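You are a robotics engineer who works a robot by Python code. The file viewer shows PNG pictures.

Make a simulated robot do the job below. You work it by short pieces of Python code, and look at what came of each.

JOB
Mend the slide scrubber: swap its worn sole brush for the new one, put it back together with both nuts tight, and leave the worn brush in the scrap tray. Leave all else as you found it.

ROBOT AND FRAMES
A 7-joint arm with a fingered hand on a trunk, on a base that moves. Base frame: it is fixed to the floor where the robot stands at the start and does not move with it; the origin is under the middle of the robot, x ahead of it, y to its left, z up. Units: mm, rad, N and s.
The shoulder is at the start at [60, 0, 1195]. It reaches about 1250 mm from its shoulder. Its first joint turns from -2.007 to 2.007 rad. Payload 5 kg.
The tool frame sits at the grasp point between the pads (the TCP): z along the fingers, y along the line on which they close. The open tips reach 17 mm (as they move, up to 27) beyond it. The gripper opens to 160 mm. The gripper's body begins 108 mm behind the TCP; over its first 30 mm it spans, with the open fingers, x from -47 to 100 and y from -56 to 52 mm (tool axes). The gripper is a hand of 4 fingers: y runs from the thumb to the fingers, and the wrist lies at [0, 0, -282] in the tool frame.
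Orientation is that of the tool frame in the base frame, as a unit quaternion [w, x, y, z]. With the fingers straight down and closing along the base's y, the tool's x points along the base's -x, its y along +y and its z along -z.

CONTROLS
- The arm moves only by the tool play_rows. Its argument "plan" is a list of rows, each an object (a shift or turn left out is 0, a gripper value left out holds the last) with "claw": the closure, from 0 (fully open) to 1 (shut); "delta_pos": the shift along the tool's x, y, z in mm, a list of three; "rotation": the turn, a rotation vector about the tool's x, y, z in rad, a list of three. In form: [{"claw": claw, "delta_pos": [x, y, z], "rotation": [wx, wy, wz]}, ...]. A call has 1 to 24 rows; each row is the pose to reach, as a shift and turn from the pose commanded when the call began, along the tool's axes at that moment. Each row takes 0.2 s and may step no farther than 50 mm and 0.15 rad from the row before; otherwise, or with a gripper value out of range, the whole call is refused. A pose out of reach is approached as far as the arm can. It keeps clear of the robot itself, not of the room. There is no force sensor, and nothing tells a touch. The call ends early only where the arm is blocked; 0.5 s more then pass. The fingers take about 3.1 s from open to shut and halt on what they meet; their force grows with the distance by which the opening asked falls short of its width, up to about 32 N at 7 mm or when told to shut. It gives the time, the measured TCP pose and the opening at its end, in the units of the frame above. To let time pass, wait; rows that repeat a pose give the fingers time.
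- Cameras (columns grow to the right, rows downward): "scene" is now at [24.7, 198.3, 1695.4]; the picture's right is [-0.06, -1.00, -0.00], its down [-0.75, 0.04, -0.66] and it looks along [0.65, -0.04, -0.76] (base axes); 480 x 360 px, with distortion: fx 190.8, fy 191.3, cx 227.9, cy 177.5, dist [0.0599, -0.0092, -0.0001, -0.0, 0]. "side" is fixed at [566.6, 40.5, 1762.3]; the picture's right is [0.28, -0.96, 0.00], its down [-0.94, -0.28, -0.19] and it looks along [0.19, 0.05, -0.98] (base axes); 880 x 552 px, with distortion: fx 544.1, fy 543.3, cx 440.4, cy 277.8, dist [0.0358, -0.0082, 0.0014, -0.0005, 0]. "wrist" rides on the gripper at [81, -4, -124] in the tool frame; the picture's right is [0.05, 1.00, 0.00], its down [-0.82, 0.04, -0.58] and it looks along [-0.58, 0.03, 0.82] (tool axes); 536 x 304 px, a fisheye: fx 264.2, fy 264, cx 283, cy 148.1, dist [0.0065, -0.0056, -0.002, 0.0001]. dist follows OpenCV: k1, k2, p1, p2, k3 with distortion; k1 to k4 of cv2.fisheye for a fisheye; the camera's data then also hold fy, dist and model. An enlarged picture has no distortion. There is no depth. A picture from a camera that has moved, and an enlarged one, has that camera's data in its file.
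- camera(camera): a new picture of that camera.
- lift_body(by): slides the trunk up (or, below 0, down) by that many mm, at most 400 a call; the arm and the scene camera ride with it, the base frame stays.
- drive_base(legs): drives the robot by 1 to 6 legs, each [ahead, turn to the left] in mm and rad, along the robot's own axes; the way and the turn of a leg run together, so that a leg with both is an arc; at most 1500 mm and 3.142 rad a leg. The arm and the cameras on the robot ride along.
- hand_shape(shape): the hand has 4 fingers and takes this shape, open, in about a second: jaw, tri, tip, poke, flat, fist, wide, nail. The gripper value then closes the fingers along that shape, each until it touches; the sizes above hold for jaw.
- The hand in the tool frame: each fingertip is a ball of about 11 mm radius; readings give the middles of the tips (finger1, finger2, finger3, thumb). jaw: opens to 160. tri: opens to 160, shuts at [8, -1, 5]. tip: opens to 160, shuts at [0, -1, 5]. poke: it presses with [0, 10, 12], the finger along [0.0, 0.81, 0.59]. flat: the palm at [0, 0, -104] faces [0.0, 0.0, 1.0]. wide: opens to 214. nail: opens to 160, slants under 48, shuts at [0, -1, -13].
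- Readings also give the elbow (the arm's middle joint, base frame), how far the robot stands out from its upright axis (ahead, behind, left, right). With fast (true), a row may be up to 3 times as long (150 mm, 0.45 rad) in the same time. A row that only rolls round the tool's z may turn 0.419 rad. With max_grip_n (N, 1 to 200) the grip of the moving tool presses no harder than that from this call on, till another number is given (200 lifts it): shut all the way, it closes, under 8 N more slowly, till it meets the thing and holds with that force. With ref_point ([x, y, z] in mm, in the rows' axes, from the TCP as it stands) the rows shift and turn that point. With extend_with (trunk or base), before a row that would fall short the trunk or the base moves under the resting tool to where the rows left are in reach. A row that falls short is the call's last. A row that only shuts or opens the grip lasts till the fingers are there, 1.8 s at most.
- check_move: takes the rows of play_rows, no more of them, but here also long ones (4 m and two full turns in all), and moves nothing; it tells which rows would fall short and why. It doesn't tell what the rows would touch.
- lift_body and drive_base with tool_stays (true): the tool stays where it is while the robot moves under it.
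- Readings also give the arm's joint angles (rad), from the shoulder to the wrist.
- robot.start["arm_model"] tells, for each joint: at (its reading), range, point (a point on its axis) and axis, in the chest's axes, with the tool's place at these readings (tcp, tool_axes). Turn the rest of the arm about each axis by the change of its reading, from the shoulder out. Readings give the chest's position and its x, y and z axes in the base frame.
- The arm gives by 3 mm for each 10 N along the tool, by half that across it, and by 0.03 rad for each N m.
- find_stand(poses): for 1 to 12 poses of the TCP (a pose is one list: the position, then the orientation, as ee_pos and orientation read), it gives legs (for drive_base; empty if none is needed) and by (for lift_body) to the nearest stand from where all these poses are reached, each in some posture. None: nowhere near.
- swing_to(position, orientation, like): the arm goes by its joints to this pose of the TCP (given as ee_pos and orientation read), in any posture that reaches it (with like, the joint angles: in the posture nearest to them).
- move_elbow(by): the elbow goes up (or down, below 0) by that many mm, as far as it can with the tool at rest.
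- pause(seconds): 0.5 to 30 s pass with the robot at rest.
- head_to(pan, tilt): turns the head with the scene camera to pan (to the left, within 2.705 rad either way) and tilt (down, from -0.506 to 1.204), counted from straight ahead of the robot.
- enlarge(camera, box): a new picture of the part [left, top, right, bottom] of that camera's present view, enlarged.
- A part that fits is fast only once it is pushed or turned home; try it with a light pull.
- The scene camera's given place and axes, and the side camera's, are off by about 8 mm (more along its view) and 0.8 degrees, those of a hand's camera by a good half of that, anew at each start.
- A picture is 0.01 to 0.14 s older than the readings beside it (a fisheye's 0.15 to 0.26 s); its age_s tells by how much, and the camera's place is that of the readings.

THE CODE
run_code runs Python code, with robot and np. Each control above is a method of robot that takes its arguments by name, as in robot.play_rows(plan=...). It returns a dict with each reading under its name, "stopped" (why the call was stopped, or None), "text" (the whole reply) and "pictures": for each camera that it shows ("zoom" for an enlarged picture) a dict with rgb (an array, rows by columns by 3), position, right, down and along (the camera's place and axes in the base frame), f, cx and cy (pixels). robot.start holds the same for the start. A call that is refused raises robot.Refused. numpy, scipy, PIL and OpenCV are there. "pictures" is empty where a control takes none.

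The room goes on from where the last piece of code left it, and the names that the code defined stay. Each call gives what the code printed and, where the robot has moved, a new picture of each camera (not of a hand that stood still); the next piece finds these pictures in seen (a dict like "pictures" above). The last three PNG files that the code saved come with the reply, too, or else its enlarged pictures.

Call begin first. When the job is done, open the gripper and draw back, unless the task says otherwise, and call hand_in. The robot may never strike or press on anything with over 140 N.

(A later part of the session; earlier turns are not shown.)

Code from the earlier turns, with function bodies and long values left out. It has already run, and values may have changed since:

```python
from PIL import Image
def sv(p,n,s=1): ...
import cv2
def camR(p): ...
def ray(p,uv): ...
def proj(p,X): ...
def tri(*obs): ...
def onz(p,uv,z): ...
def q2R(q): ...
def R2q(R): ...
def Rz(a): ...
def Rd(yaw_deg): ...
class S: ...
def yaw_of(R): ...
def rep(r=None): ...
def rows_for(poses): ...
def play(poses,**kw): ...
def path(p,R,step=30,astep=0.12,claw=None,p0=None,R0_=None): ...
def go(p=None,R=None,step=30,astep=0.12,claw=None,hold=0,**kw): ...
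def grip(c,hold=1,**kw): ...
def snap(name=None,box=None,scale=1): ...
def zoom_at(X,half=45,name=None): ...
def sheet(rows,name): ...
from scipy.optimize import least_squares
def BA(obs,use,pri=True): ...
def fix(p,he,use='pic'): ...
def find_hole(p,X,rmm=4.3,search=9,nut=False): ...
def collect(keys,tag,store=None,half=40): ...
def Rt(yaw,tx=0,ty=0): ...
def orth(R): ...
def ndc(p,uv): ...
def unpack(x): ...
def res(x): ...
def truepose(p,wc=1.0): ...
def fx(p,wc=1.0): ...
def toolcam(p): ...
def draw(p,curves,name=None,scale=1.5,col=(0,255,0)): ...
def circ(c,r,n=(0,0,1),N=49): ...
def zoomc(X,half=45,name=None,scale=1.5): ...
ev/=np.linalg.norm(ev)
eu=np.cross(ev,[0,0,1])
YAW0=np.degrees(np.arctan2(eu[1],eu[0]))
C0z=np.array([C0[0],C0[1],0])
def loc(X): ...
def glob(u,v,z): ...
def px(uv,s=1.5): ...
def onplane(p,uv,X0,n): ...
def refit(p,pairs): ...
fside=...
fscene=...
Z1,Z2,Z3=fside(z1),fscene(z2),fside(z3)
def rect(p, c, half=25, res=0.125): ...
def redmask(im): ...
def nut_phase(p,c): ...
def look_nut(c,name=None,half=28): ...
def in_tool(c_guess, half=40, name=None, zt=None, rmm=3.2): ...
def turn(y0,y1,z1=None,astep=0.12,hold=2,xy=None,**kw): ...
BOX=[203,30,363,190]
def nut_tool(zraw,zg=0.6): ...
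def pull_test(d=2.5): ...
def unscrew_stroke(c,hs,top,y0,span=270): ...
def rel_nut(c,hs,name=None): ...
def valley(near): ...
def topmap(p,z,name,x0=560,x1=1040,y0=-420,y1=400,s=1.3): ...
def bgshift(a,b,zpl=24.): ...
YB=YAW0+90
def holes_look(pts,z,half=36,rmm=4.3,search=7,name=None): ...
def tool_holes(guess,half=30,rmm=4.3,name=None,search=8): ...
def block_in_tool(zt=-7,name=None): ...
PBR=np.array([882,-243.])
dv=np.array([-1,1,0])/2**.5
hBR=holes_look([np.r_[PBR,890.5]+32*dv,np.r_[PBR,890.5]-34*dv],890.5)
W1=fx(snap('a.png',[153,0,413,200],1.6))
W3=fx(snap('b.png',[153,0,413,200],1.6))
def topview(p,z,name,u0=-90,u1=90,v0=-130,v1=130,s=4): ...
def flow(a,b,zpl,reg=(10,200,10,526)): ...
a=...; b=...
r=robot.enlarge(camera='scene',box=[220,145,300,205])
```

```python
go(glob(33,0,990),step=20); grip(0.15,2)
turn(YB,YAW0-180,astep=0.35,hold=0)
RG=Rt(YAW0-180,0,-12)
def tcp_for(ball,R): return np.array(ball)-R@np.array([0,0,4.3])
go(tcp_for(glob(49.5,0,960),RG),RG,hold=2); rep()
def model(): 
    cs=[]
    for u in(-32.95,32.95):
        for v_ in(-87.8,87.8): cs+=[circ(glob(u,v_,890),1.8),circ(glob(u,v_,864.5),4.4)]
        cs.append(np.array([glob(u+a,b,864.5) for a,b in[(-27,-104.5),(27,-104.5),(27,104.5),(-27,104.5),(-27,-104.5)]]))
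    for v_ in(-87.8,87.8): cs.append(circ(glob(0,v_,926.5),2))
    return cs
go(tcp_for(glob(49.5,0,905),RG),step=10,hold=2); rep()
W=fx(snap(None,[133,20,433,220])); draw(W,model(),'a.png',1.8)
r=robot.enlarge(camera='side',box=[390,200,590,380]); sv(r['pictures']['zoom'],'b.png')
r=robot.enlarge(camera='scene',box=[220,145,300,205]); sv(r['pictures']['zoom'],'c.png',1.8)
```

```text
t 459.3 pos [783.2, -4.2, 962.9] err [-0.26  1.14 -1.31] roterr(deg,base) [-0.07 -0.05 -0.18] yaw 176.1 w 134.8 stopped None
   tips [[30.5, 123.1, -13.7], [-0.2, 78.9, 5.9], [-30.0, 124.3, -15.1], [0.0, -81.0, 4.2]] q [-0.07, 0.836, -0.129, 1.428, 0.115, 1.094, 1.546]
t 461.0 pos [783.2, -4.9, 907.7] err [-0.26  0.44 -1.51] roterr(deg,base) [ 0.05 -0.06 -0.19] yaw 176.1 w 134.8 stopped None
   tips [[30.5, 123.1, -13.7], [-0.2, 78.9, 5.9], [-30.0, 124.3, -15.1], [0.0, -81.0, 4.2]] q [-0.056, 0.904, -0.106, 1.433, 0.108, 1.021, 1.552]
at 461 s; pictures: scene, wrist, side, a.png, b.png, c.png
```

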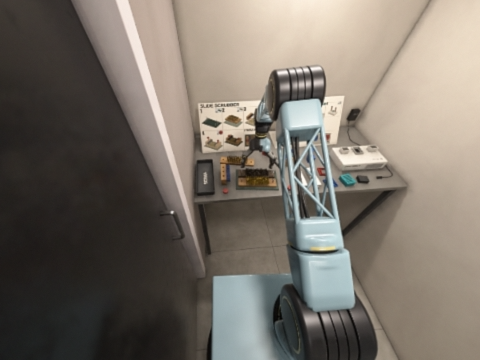

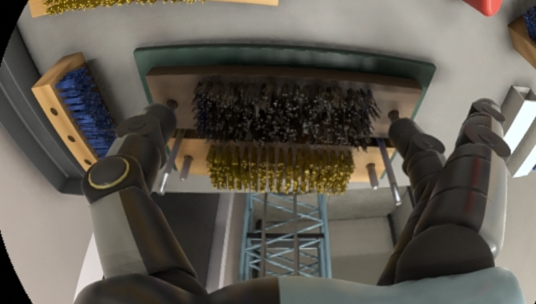

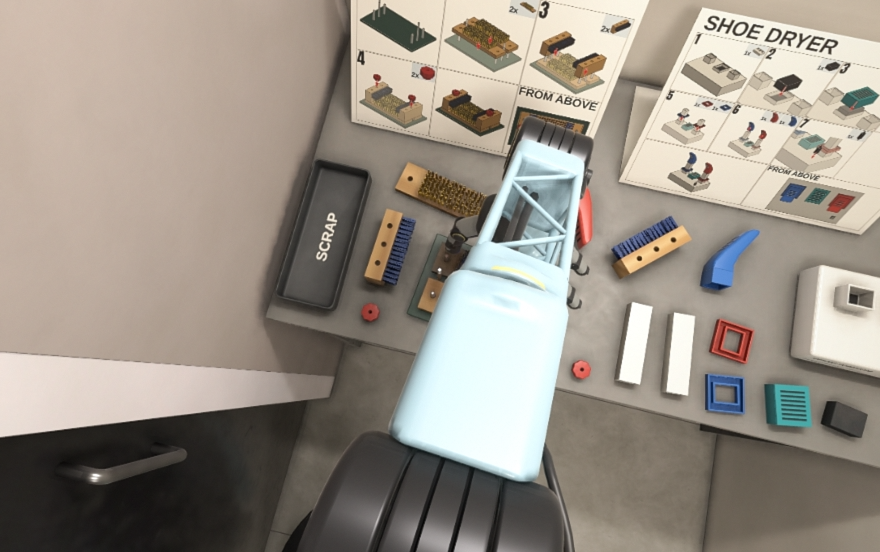

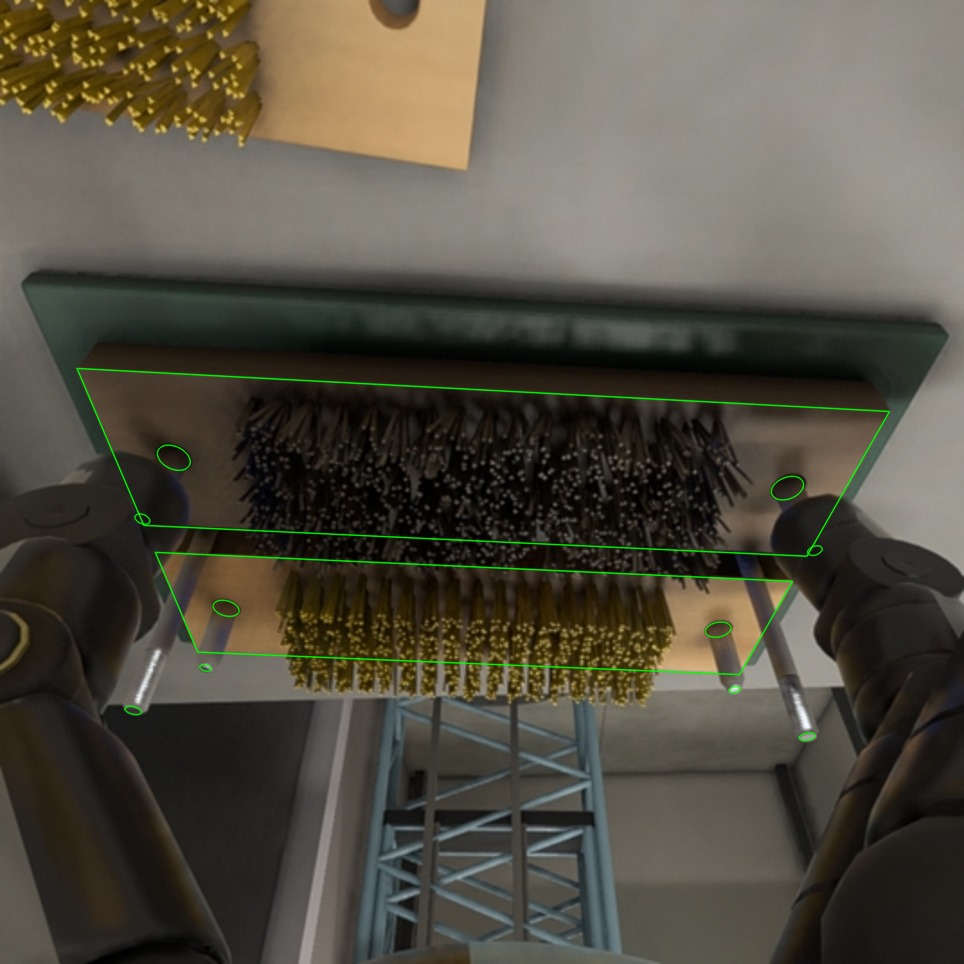

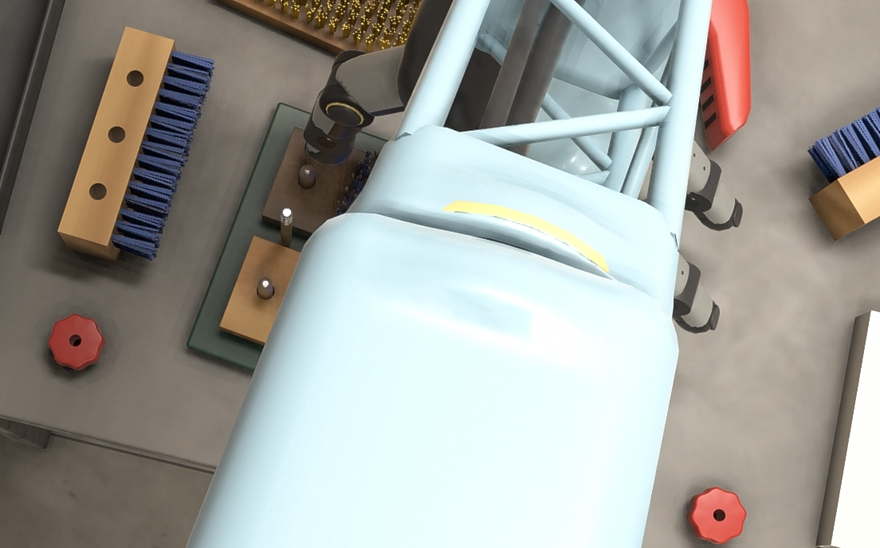

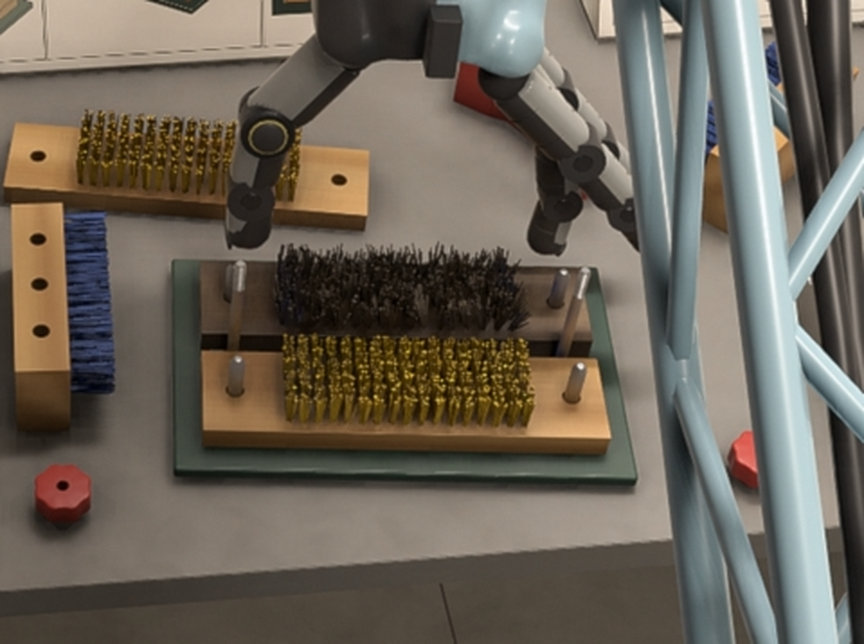

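```python
a=snap(None,BOX); zp=905
for z in [897,891,886,882,879.5]:
    go(tcp_for(glob(50,0,z),RG),step=4,hold=2); b=snap(None,BOX); f=flow(a,b,z-868,reg=(60,300,40,500)); a=b
    print(z,np.array(S.r['ee_pos'])-S.p,'moved',-S.R@f,'asked',z-zp,S.r['fingertips'][1],S.r['fingertips'][3]); zp=z
    if S.r['ee_pos'][2]-S.p[2]>2.5: break
W=fx(snap(None,[133,20,433,220])); draw(W,model(),'a.png',1.8)
r=robot.enlarge(camera='side',box=[400,220,500,310]); sv(r['pictures']['zoom'],'b.png')
r=robot.enlarge(camera='scene',box=[220,145,300,205]); sv(r['pictures']['zoom'],'c.png',1.8)
```

```text
897 [-0.96  0.77 -0.51] moved [ 0.21 -0.57 -8.14] asked -8 [-0.2, 78.9, 5.9] [0.0, -81.0, 4.2]
891 [-0.76  0.07 -0.71] moved [ 0.5   0.15 -5.  ] asked -6 [-0.2, 78.9, 5.9] [0.0, -81.0, 4.2]
886 [0.44 0.57 0.39] moved [ 0.27 -0.05 -5.62] asked -5 [-0.2, 78.9, 5.9] [0.0, -81.0, 4.2]
882 [ 0.34  1.67 -1.71] moved [ 0.08 -0.08 -5.39] asked -4 [-0.2, 78.9, 5.9] [0.0, -81.0, 4.2]
879.5 [-1.06 -0.63 -1.61] moved [ 0.15  0.07 -2.37] asked -2.5 [-0.2, 78.9, 5.9] [0.0, -81.0, 4.2]
at 465 s; pictures: scene, wrist, side, a.png, b.png, c.png
```

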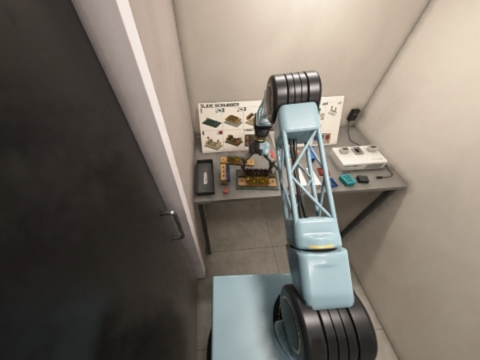

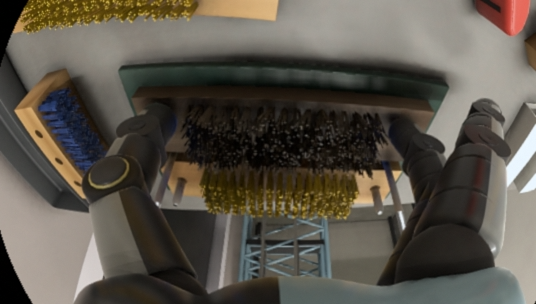

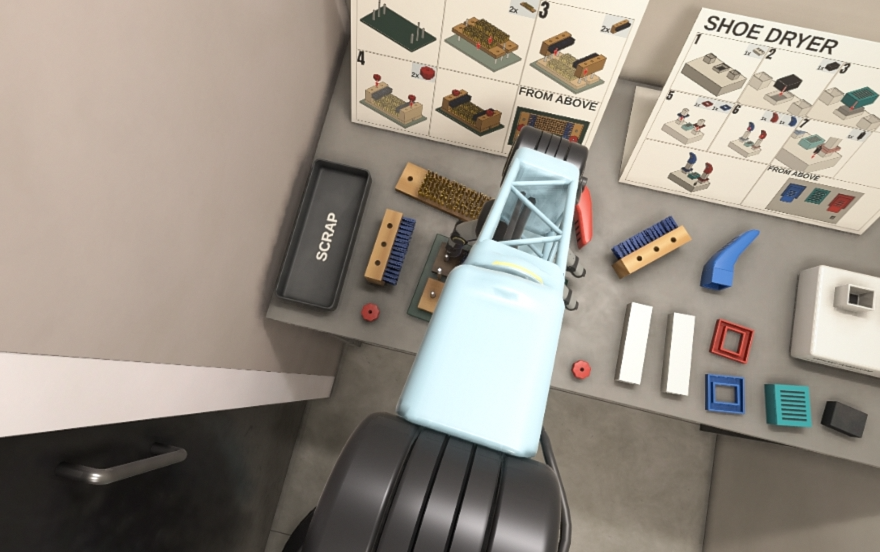

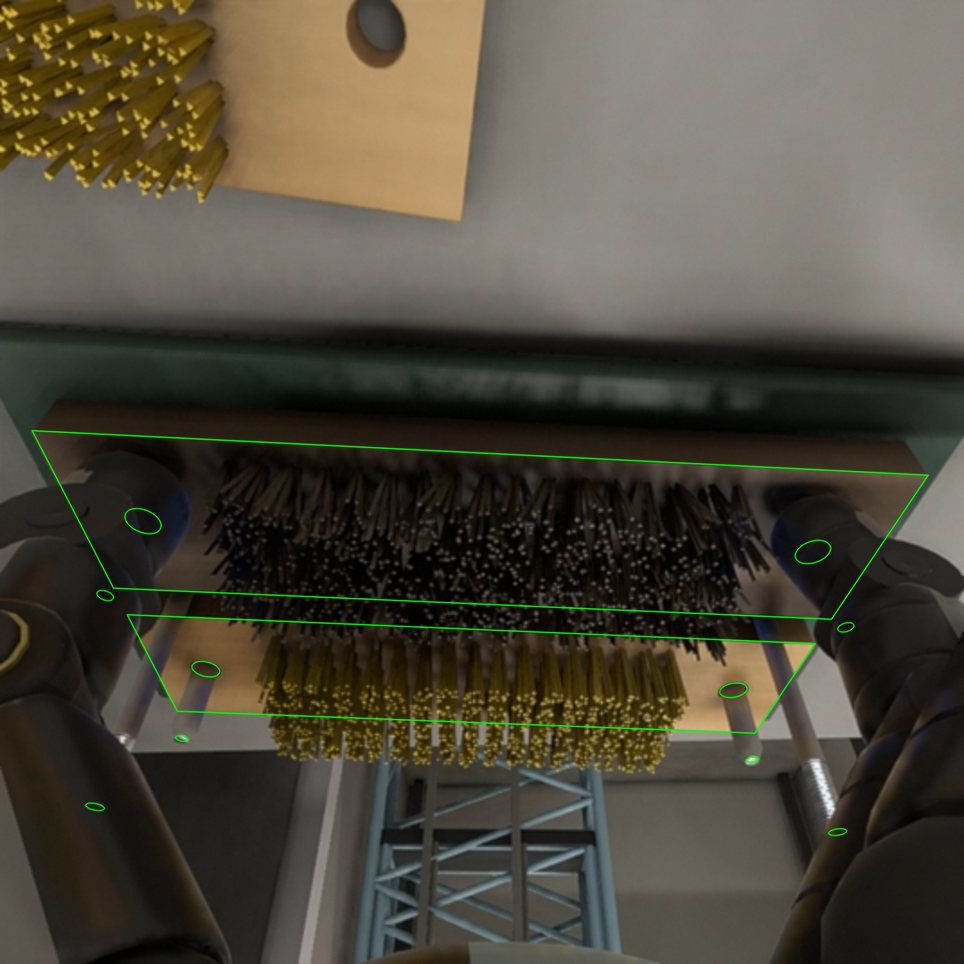

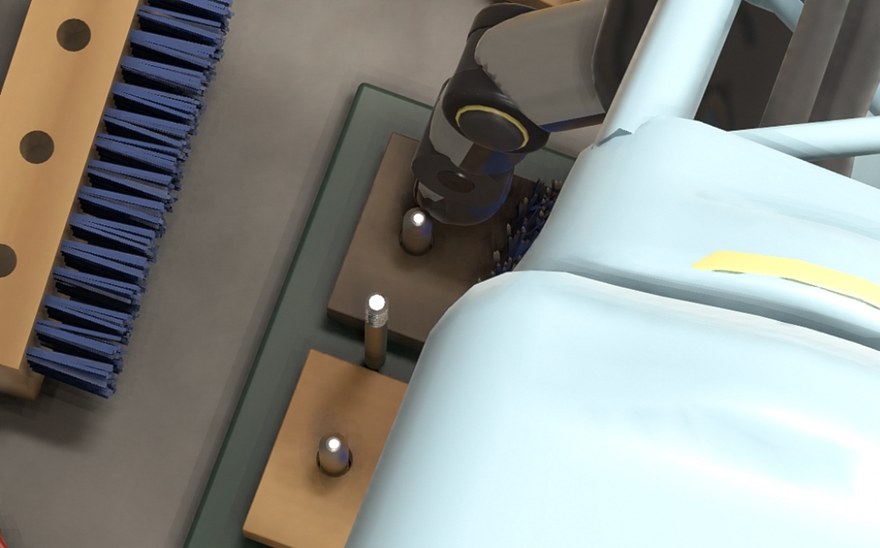

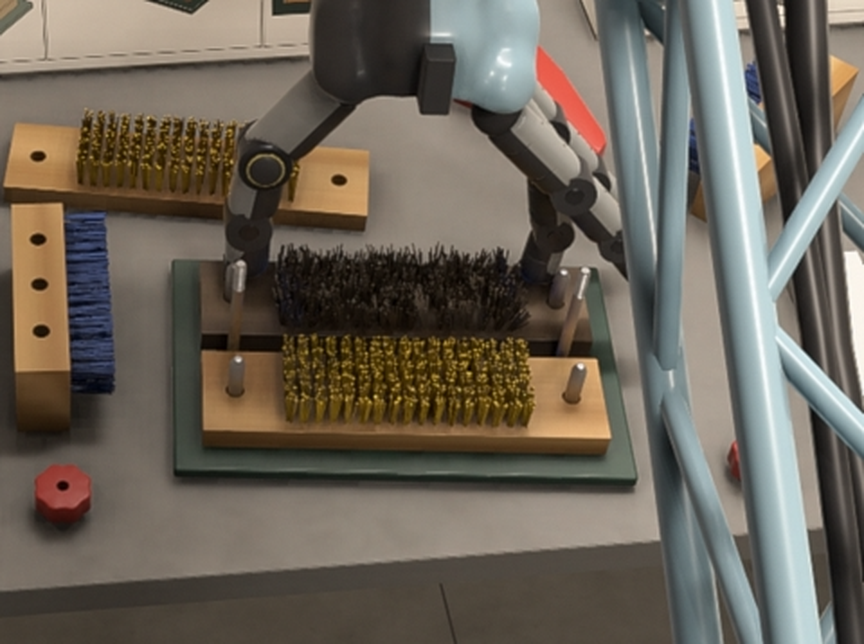

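```python
for c in [0.2,0.24,0.28]:
    grip(c,3,max_grip_n=25); print(c,S.r['width'],S.r['fingertips'],np.array(S.r['ee_pos'])-S.p)
S.r=robot.pause(seconds=1.0); print(S.r['width'],S.r['fingertips'])
W=fx(snap(None,[133,20,433,220])); draw(W,model(),'a.png',1.8)
r=robot.enlarge(camera='side',box=[400,220,500,310]); sv(r['pictures']['zoom'],'b.png')
```

```text
0.2 123.0 [[29.6, 105.9, -0.7], [-0.2, 72.0, 6.4], [-29.6, 105.0, -0.5], [0.6, -74.5, 3.4]] [-1.06 -0.63 -1.61]
0.24 127.5 [[29.4, 95.2, 4.0], [0.2, 70.5, 6.9], [-30.0, 95.2, 4.8], [0.6, -74.5, 3.4]] [-1.06 -0.83 -1.51]
0.28 126.4 [[29.8, 94.1, 4.2], [0.2, 70.5, 6.9], [-30.0, 95.2, 4.8], [-0.1, -74.2, 5.4]] [-1.06 -0.63 -1.31]
126.4 [[29.8, 94.1, 4.2], [0.2, 70.5, 6.9], [-30.0, 95.2, 4.8], [-0.1, -74.2, 5.4]]
at 470 s; pictures: scene, wrist, side, a.png, b.png
```

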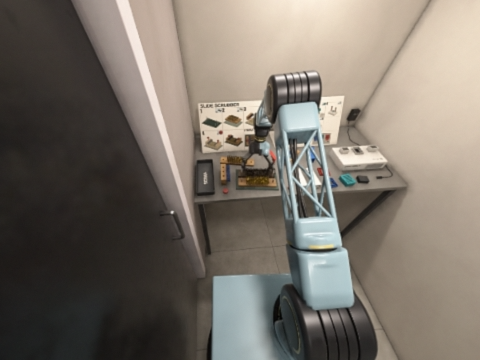

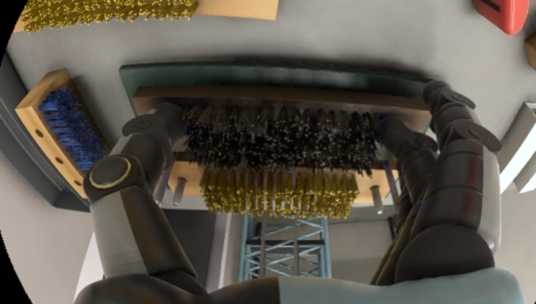

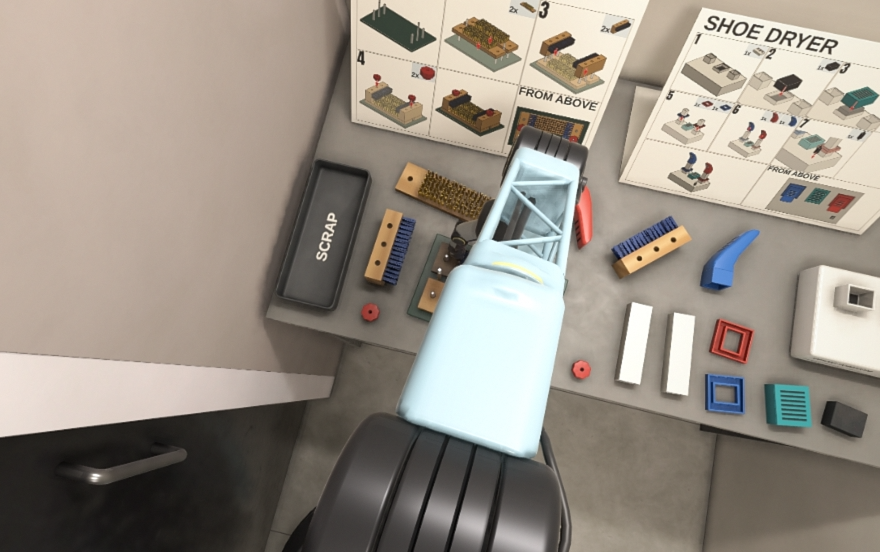

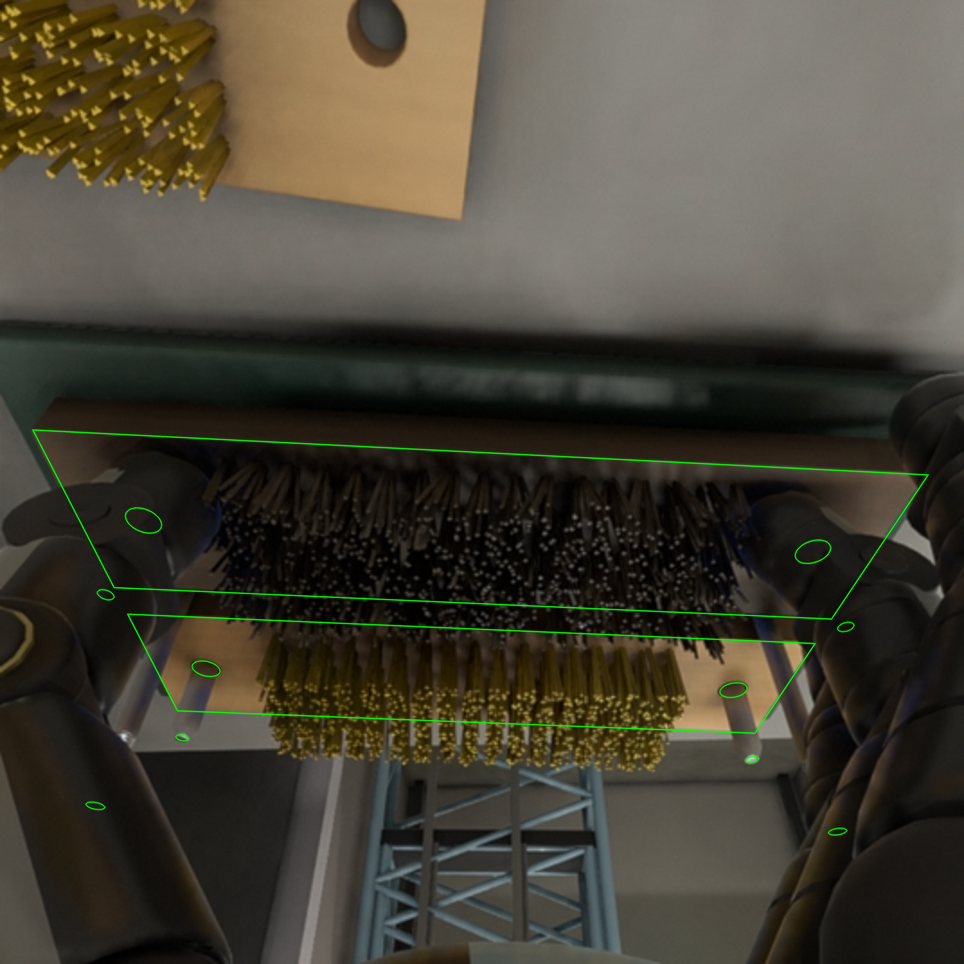

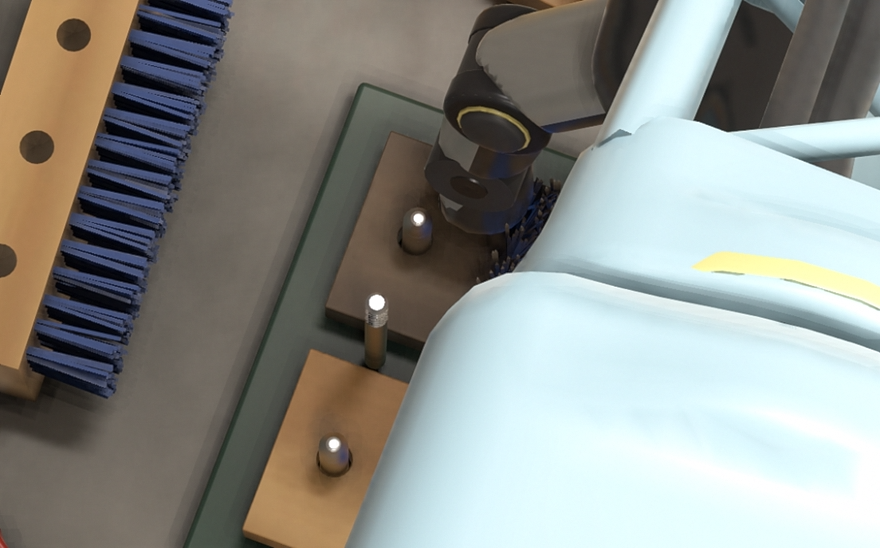

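```python
BB=[133,20,433,220]
ref=snap(None,BB); p0=S.p.copy()
def inhand(ref,reg=(258,300,150,390),zpl=5):
    return flow(ref,snap(None,BB),zpl,reg=reg)
for dz in [3,8,15,25,35,48]:
    go(p0+[0,0,dz],step=2.5,hold=2); f=inhand(ref); print(dz,np.array(S.r['ee_pos'])-S.p,'brush shift in tool',f,S.r['width'])
    if np.linalg.norm(f)>2.5 or S.r['ee_pos'][2]-S.p[2]<-3.5: break
snap('a.png',BB,1.8)
r=robot.enlarge(camera='scene',box=[220,145,300,205]); sv(r['pictures']['zoom'],'c.png',1.8)
```

```text
3 [-1.66  0.17 -0.51] brush shift in tool [-0.    0.01  0.06] 126.4
8 [-0.16 -0.33 -1.31] brush shift in tool [-0.01  0.02  0.06] 126.4
15 [-0.76  0.37 -1.51] brush shift in tool [-0.02  0.07  0.09] 126.4
25 [-0.86 -0.73 -2.41] brush shift in tool [-0.01  0.07  0.1 ] 126.4
35 [-0.16 -0.83 -0.21] brush shift in tool [-0.01  0.09  0.1 ] 126.4
48 [-0.56  0.87 -0.11] brush shift in tool [0.01 0.1  0.06] 126.4
at 477 s; pictures: scene, wrist, side, a.png, c.png
```

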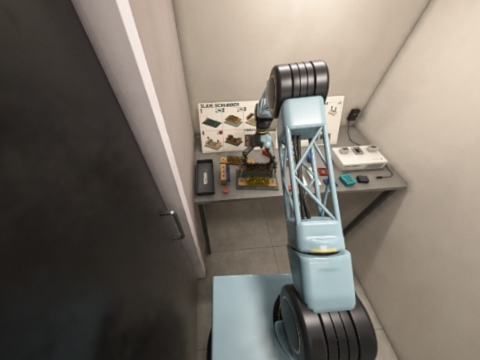

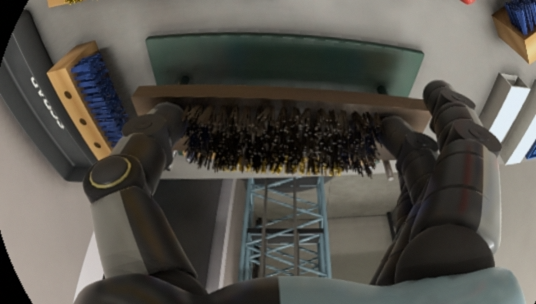

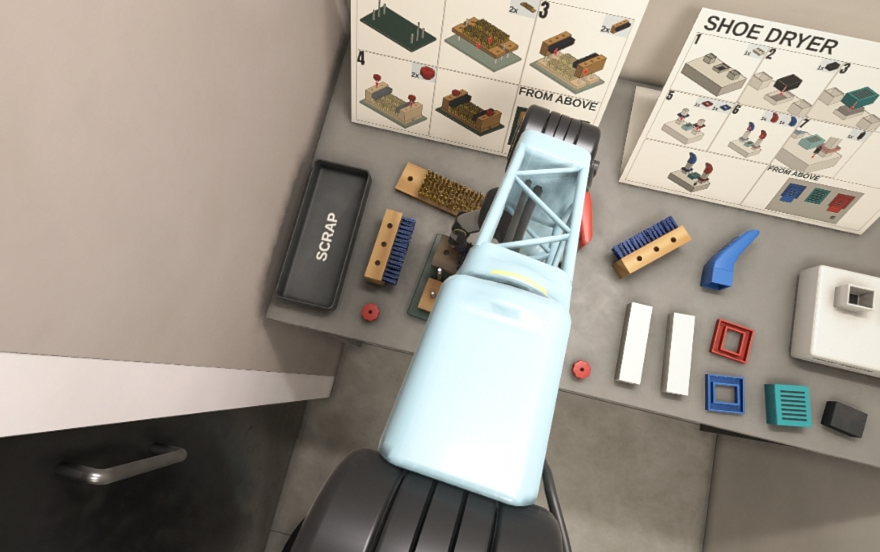

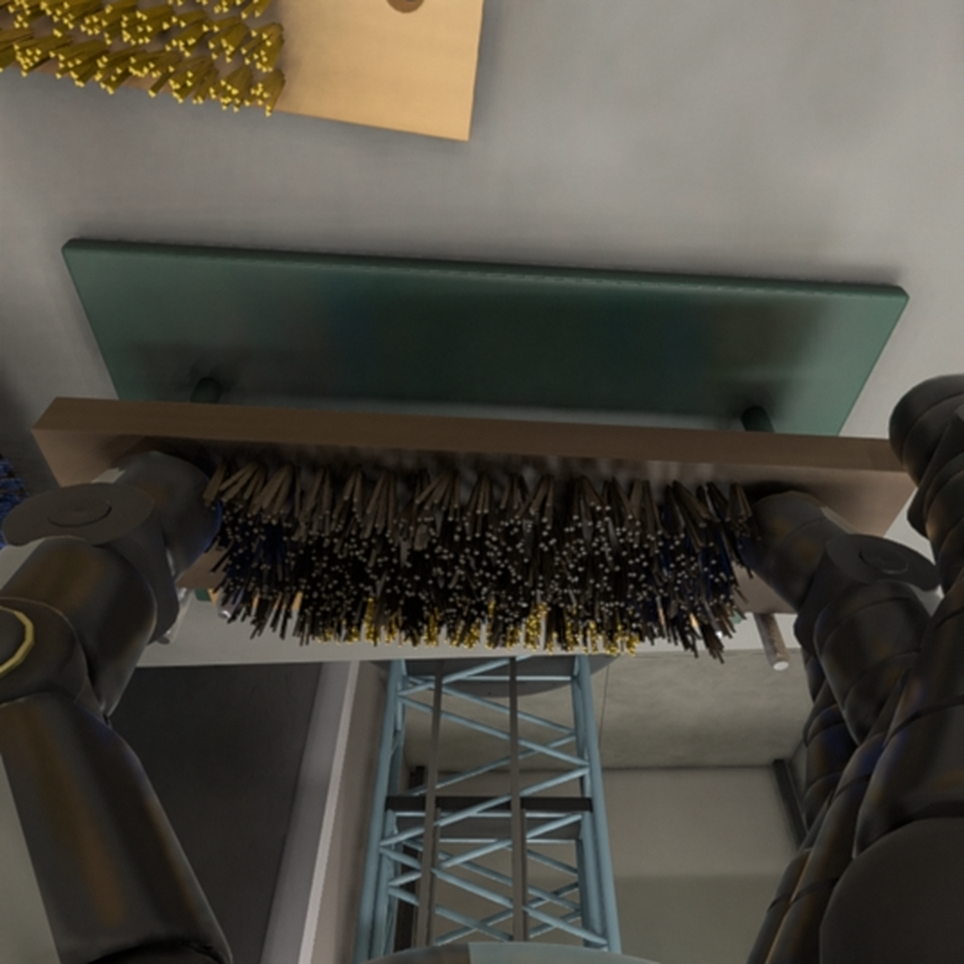

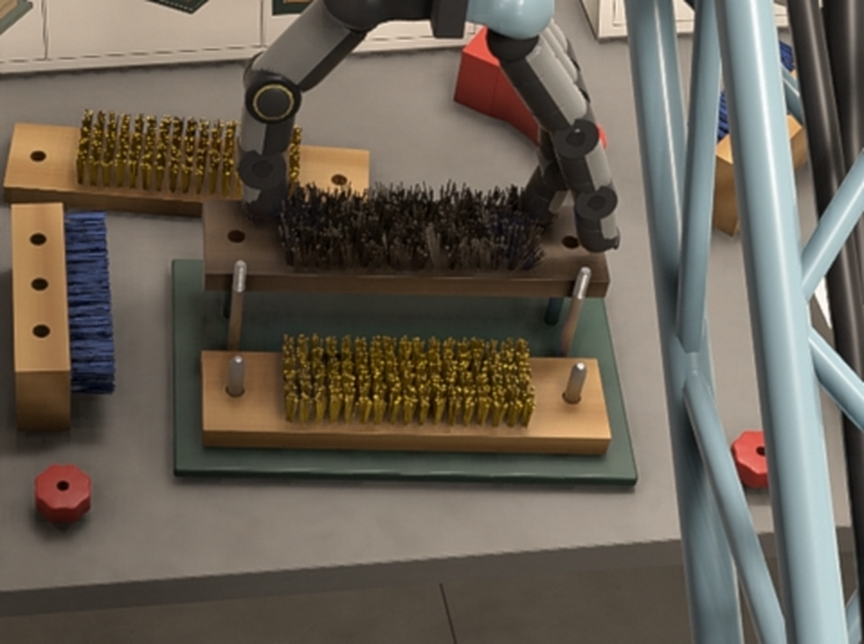

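```python
P_pick=p0.copy()
go(p0+[0,0,90],step=8); go([735,0,1010],step=15)
def turn_t(y0,y1,ty,astep=0.13):
    n=int(np.ceil(abs(np.radians(y1-y0))/astep)); ps=[(S.p.copy(),Rt(y0+(y1-y0)*k/n,0,ty),None) for k in range(1,n+1)]
    for i in range(0,len(ps),20): play(ps[i:i+20])
    S.yaw=y1
turn_t(YAW0-180,92.5,-12); go([755,170,990],step=20,hold=2); rep(); print(inhand(ref),S.r['elbow'])
W4=fx(snap('a.png',[113,60,453,280],1.8))
r=robot.enlarge(camera='scene',box=[175,140,255,210]); SC1=fscene(r['pictures']['zoom']); sv(SC1,'c.png',1.8); print(SC1['position'],Z2['position'])
```

```text
t 491.1 pos [756.2, 169.3, 988.9] err [ 1.2 -0.7 -1.1] roterr(deg,base) [-0.06  0.   -0.22] yaw 92.3 w 126.4 stopped None
   tips [[29.8, 94.1, 4.2], [0.2, 70.5, 6.9], [-30.7, 94.4, 3.8], [-0.1, -74.2, 5.4]] q [0.524, 0.997, 1.079, 1.669, -0.801, 0.96, -2.417]
[-0.21  0.01  0.44] [450.4, -183.6, 1447.0]
[  26.38  199.51 1697.21] [  26.48  199.41 1696.51]
at 491 s; pictures: scene, wrist, side, a.png, c.png
```

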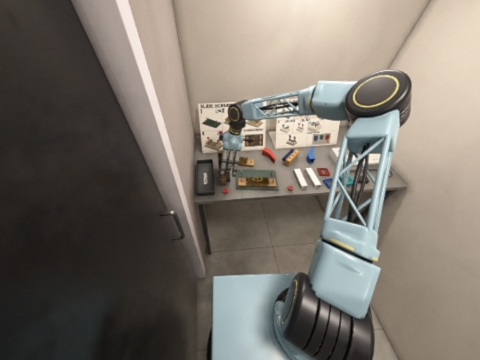

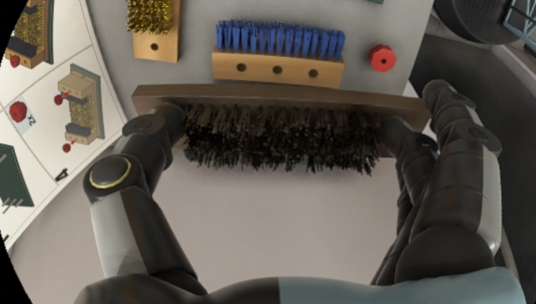

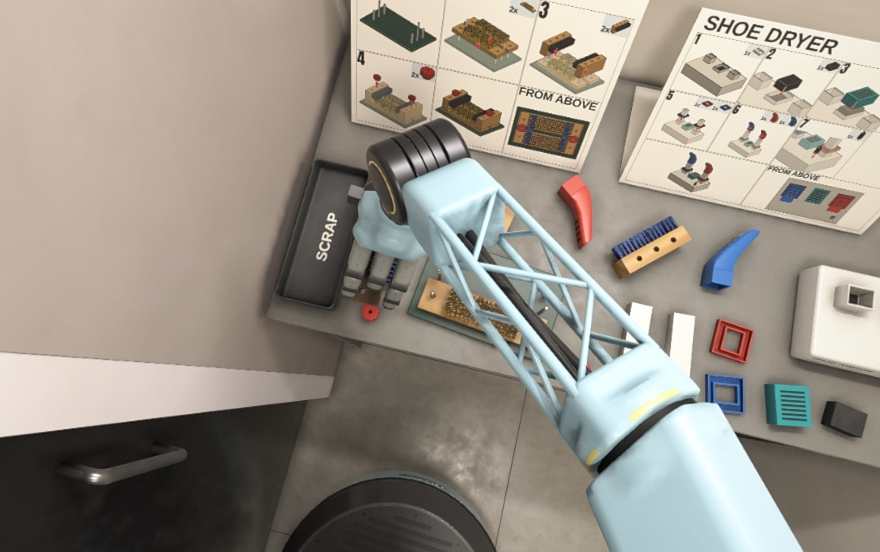

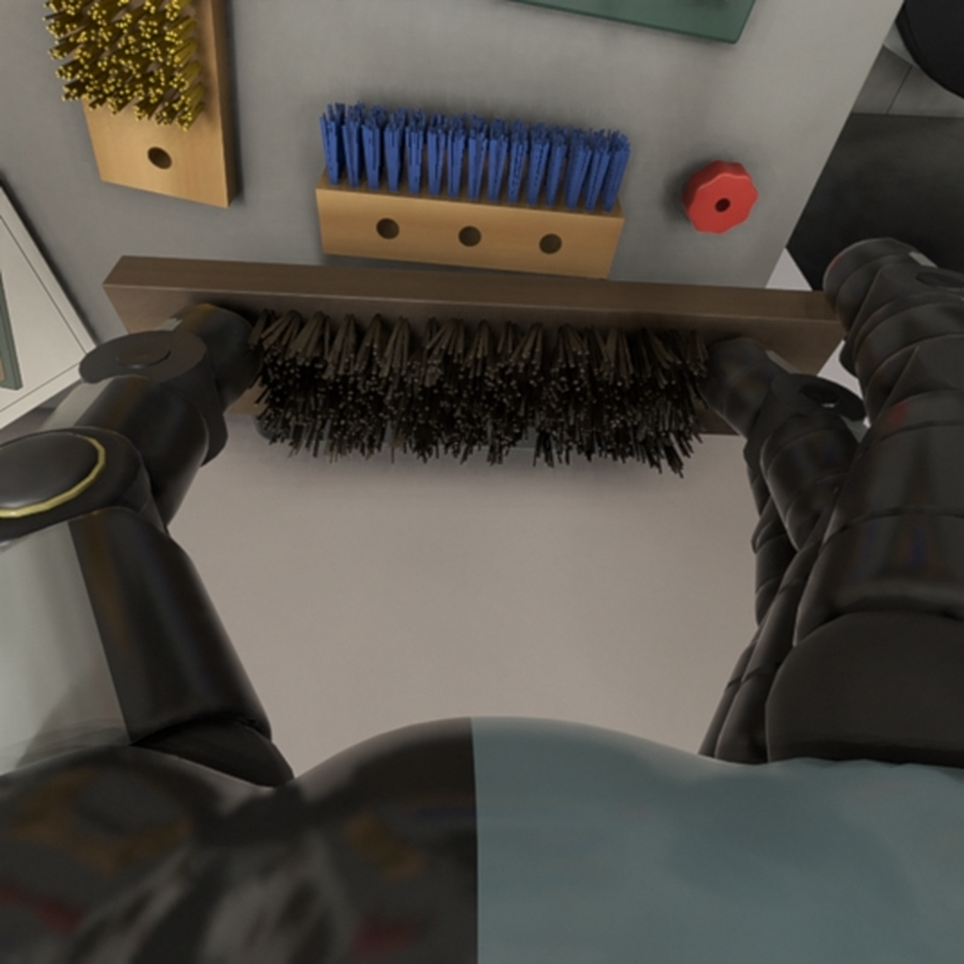

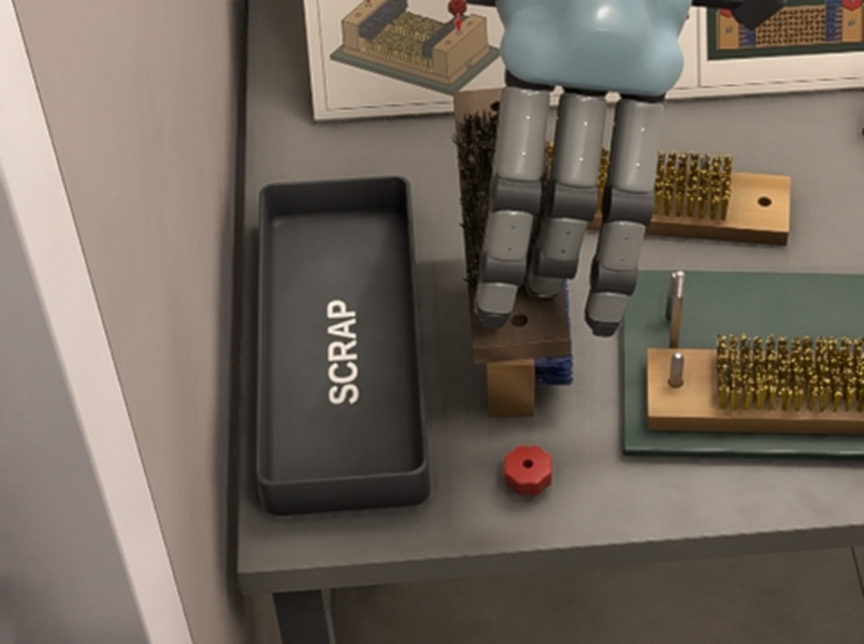

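```python
r=robot.enlarge(camera='side',box=[250,140,400,340]); SD1=fside(r['pictures']['zoom']); sv(SD1,'a.png',1.0); print(SD1['rgb'].shape)
def tray_curves(c,ang,L,Wd,z):
    R=Rz(np.radians(ang)); return np.array([np.array([c[0],c[1],z])+R@np.array([a*L/2,b*Wd/2,0]) for a,b in[(-1,-1),(1,-1),(1,1),(-1,1),(-1,-1)]])
for k,(a,b) in {'FL':((137,102),(263,187)),'FR':((269,129),(407,179)),'NR':((181,468),(424,471)),'NL':((39,431),(260,479))}.items(): print(k,*tri((Z3,a),(SC1,px(b,1.8))))
print('S letter',*tri((Z3,(148,342)),(SC1,px((343,395),1.8))),'P',*tri((Z3,(180,240)),(SC1,px((340,306),1.8))))
print('table corner',*tri((Z3,(15,488)),(SC1,px((240,574),1.8))), onz(SC1,px((240,574),1.8),840.5),onz(SC1,px((247,50),1.8),840.5))
cs=[tray_curves((758,293),3,252,102,874)]
draw(SC1,cs,'b.png',1.8); draw(SD1,cs,'c.png',1.0)
```

```text
(548, 880, 3)
FL [875.22 346.89 875.44] [0.19, 0.19]
FR [883.88 252.33 871.06] [0.21, 0.21]
NR [638.54 237.71 872.08] [2.8, 2.8]
NL [634.4  333.57 876.33] [0.6, 0.6]
S letter [717.61 291.16 848.17] [0.45, 0.45] P [796.06 295.48 842.89] [0.98, 0.98]
table corner [594.7  347.56 839.52] [0.06, 0.06] [594.02 347.33 840.5 ] [1057.78  374.03  840.5 ]
at 491 s; pictures: a.png, b.png, c.png
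```

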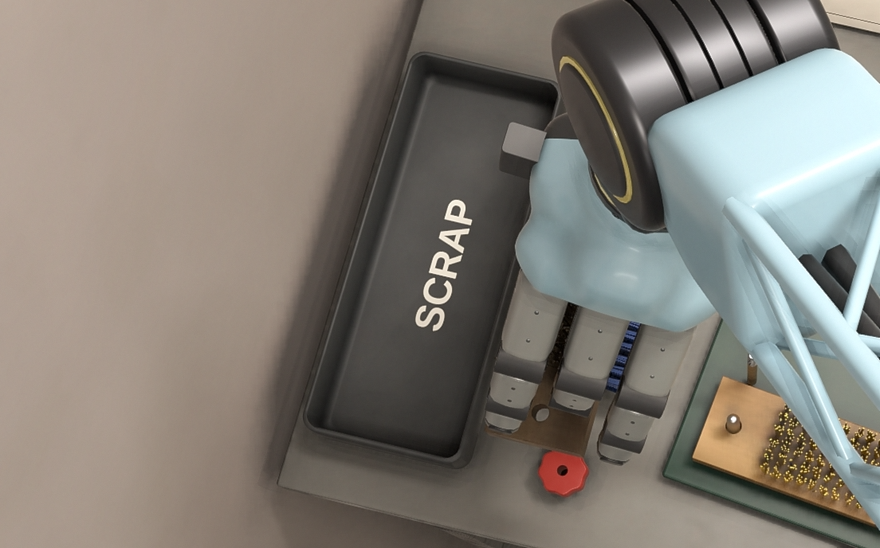

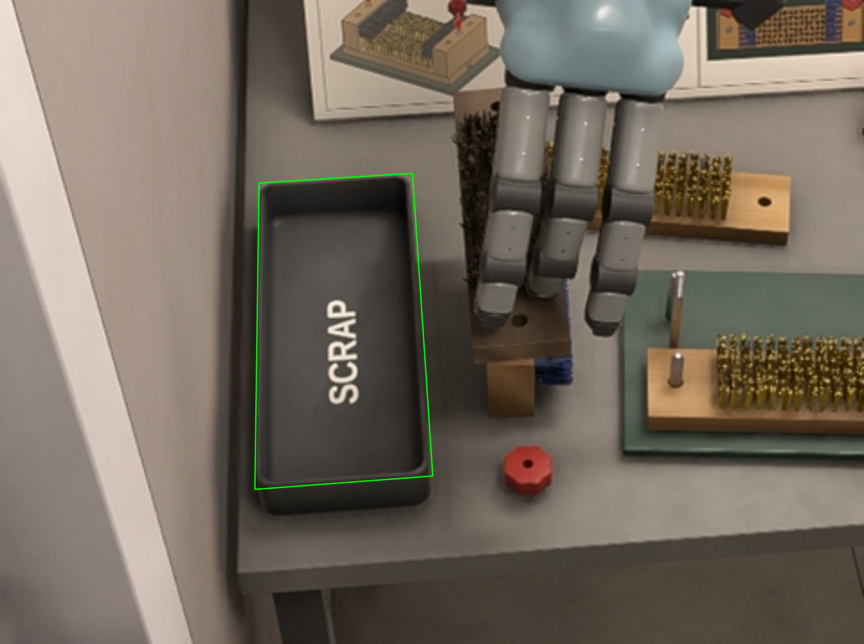

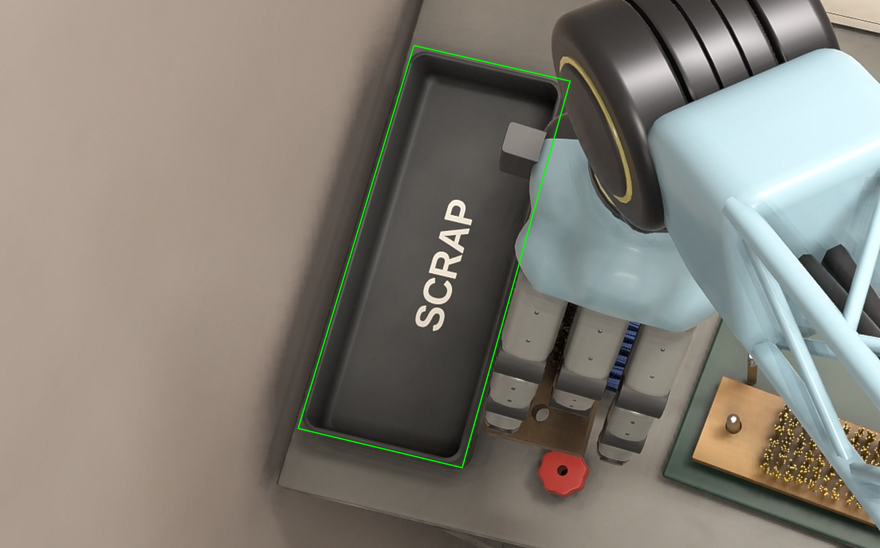

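```python
ta=np.radians(3.2); tx=np.array([np.cos(ta),np.sin(ta),0]); ty_=np.array([-np.sin(ta),np.cos(ta),0]); TC=np.array([758,293,0.])
RT=Rt(91.2,0,-12)
def trayp(z): return tcp_for(TC+8*tx-4.5*ty_+[0,0,z],RT)
go(trayp(985),RT,step=15); go(trayp(908),step=10,hold=2); rep(); print(inhand(ref),S.r['elbow'])
snap('a.png',[113,20,453,240],1.6)
r=robot.enlarge(camera='scene',box=[175,140,255,210]); sv(r['pictures']['zoom'],'c.png',1.8)
r=robot.enlarge(camera='side',box=[250,140,400,340]); sv(r['pictures']['zoom'],'b.png',1.0)
```

```text
t 495.1 pos [764.2, 289.0, 911.6] err [-2.06  0.94 -0.61] roterr(deg,base) [-0.07  0.11  0.03] yaw 91.2 w 126.4 stopped None
   tips [[29.8, 94.1, 4.2], [0.0, 70.4, 6.7], [-30.7, 94.4, 3.8], [-0.1, -74.2, 5.4]] q [0.278, 1.105, 0.97, 1.56, -0.866, 0.885, -2.265]
[-0.29 -0.12  0.64] [509.0, -90.6, 1398.5]
at 495 s; pictures: scene, wrist, side, a.png, c.png, b.png
```

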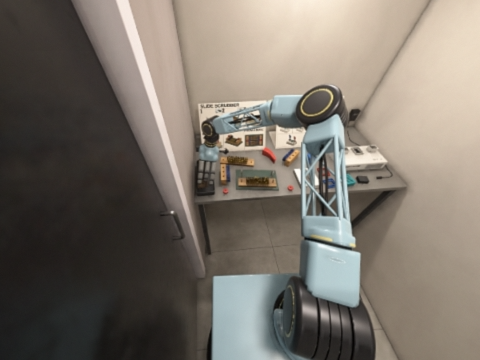

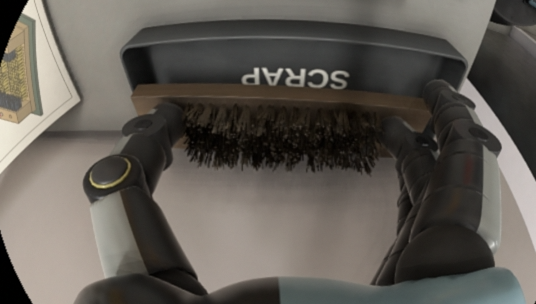

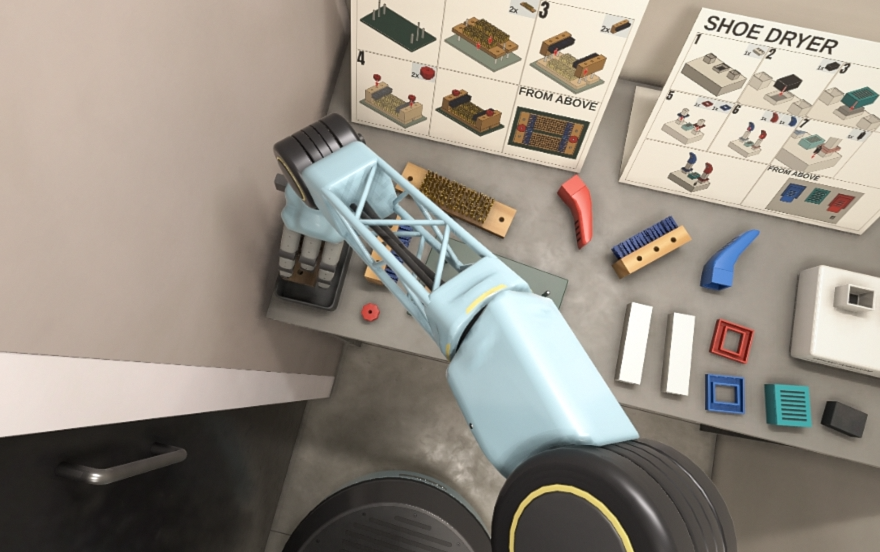

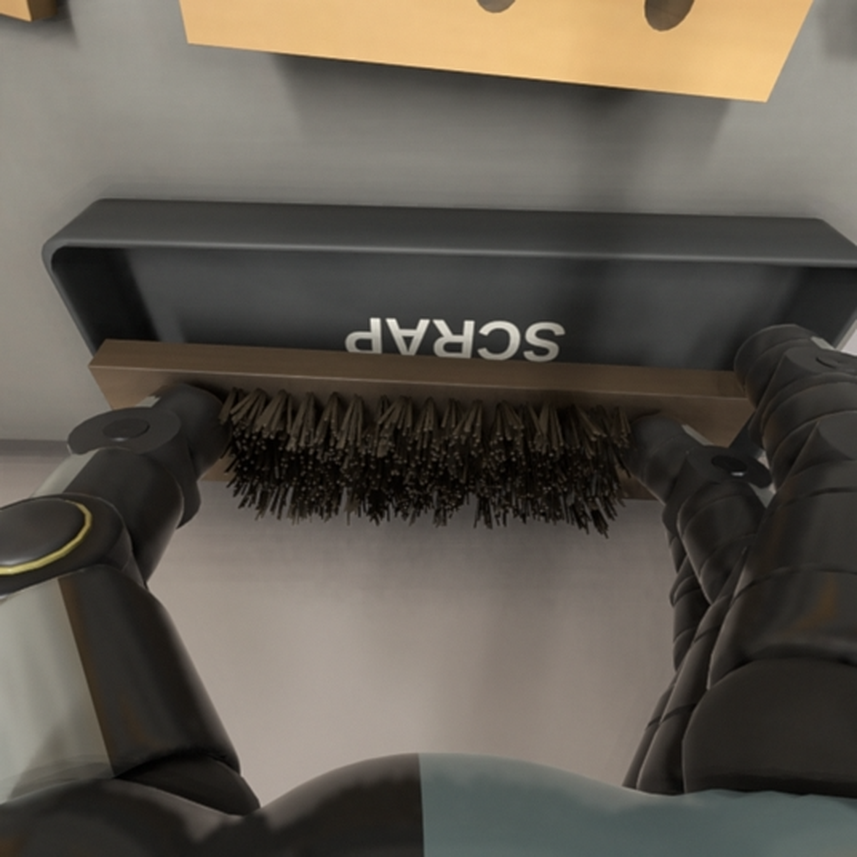

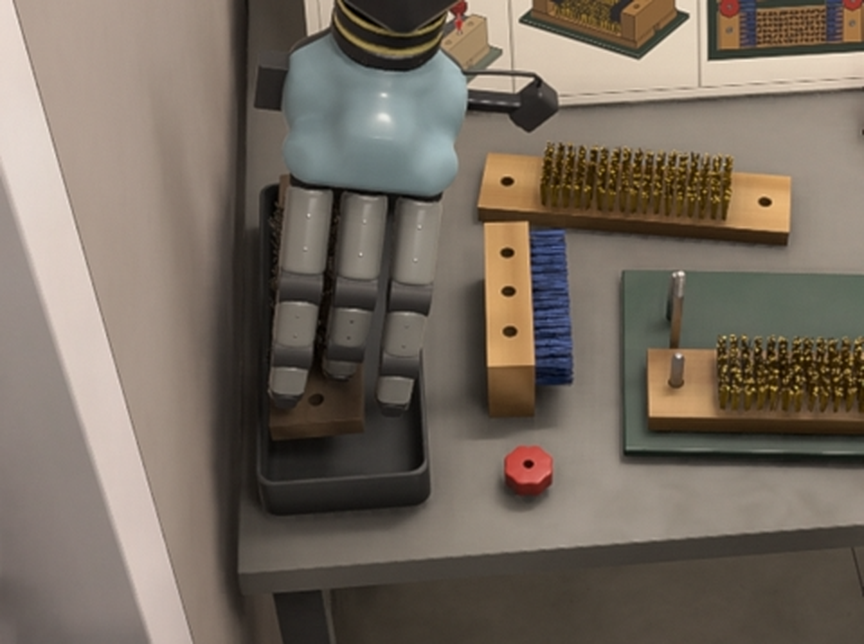

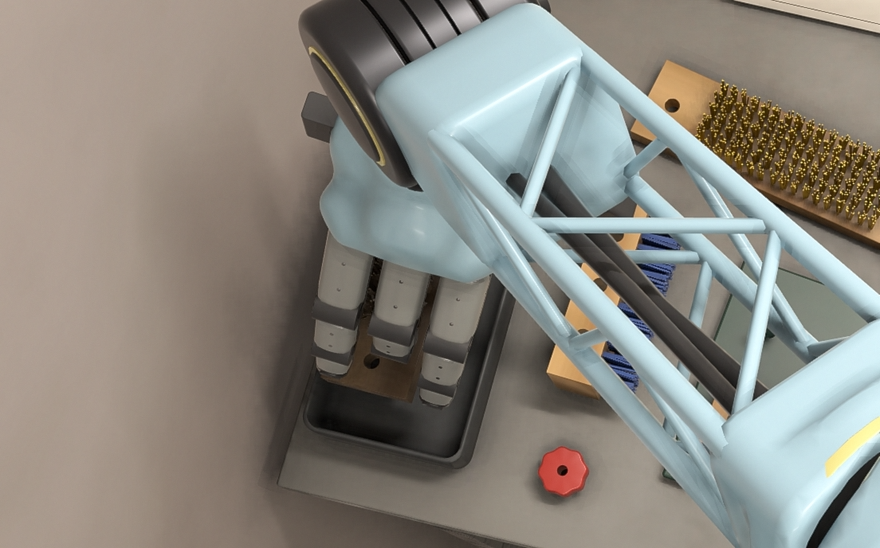

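```python
a=snap(None,BOX); zp=908
for z in [898,890,882,877,874.5,872.5,870.5]:
    go(trayp(z),step=4,hold=2); b=snap(None,BOX); f=flow(a,b,z-860,reg=(5,200,20,516)); a=b; g=inhand(ref)
    print(z,np.array(S.r['ee_pos'])-S.p,'moved',-S.R@f,'asked',z-zp,'inhand',g); zp=z
    if S.r['ee_pos'][2]-S.p[2]>1.5 or abs(g[2]-0.64)>0.5: break
snap('a.png',[113,20,453,240],1.4)
r=robot.enlarge(camera='scene',box=[175,140,255,210]); sv(r['pictures']['zoom'],'c.png',1.8)
r=robot.enlarge(camera='side',box=[250,140,400,340]); sv(r['pictures']['zoom'],'b.png',1.0)
```

```text
898 [-0.86 -0.46 -0.81] moved [ 1.   -2.49 -5.5 ] asked -10 inhand [-0.12 -0.09  0.39]
890 [-0.06 -0.06  0.69] moved [  0.07 -13.7   15.49] asked -8 inhand [-0.01 -0.05  0.12]
at 497 s; pictures: scene, wrist, side, a.png, c.png, b.png
```

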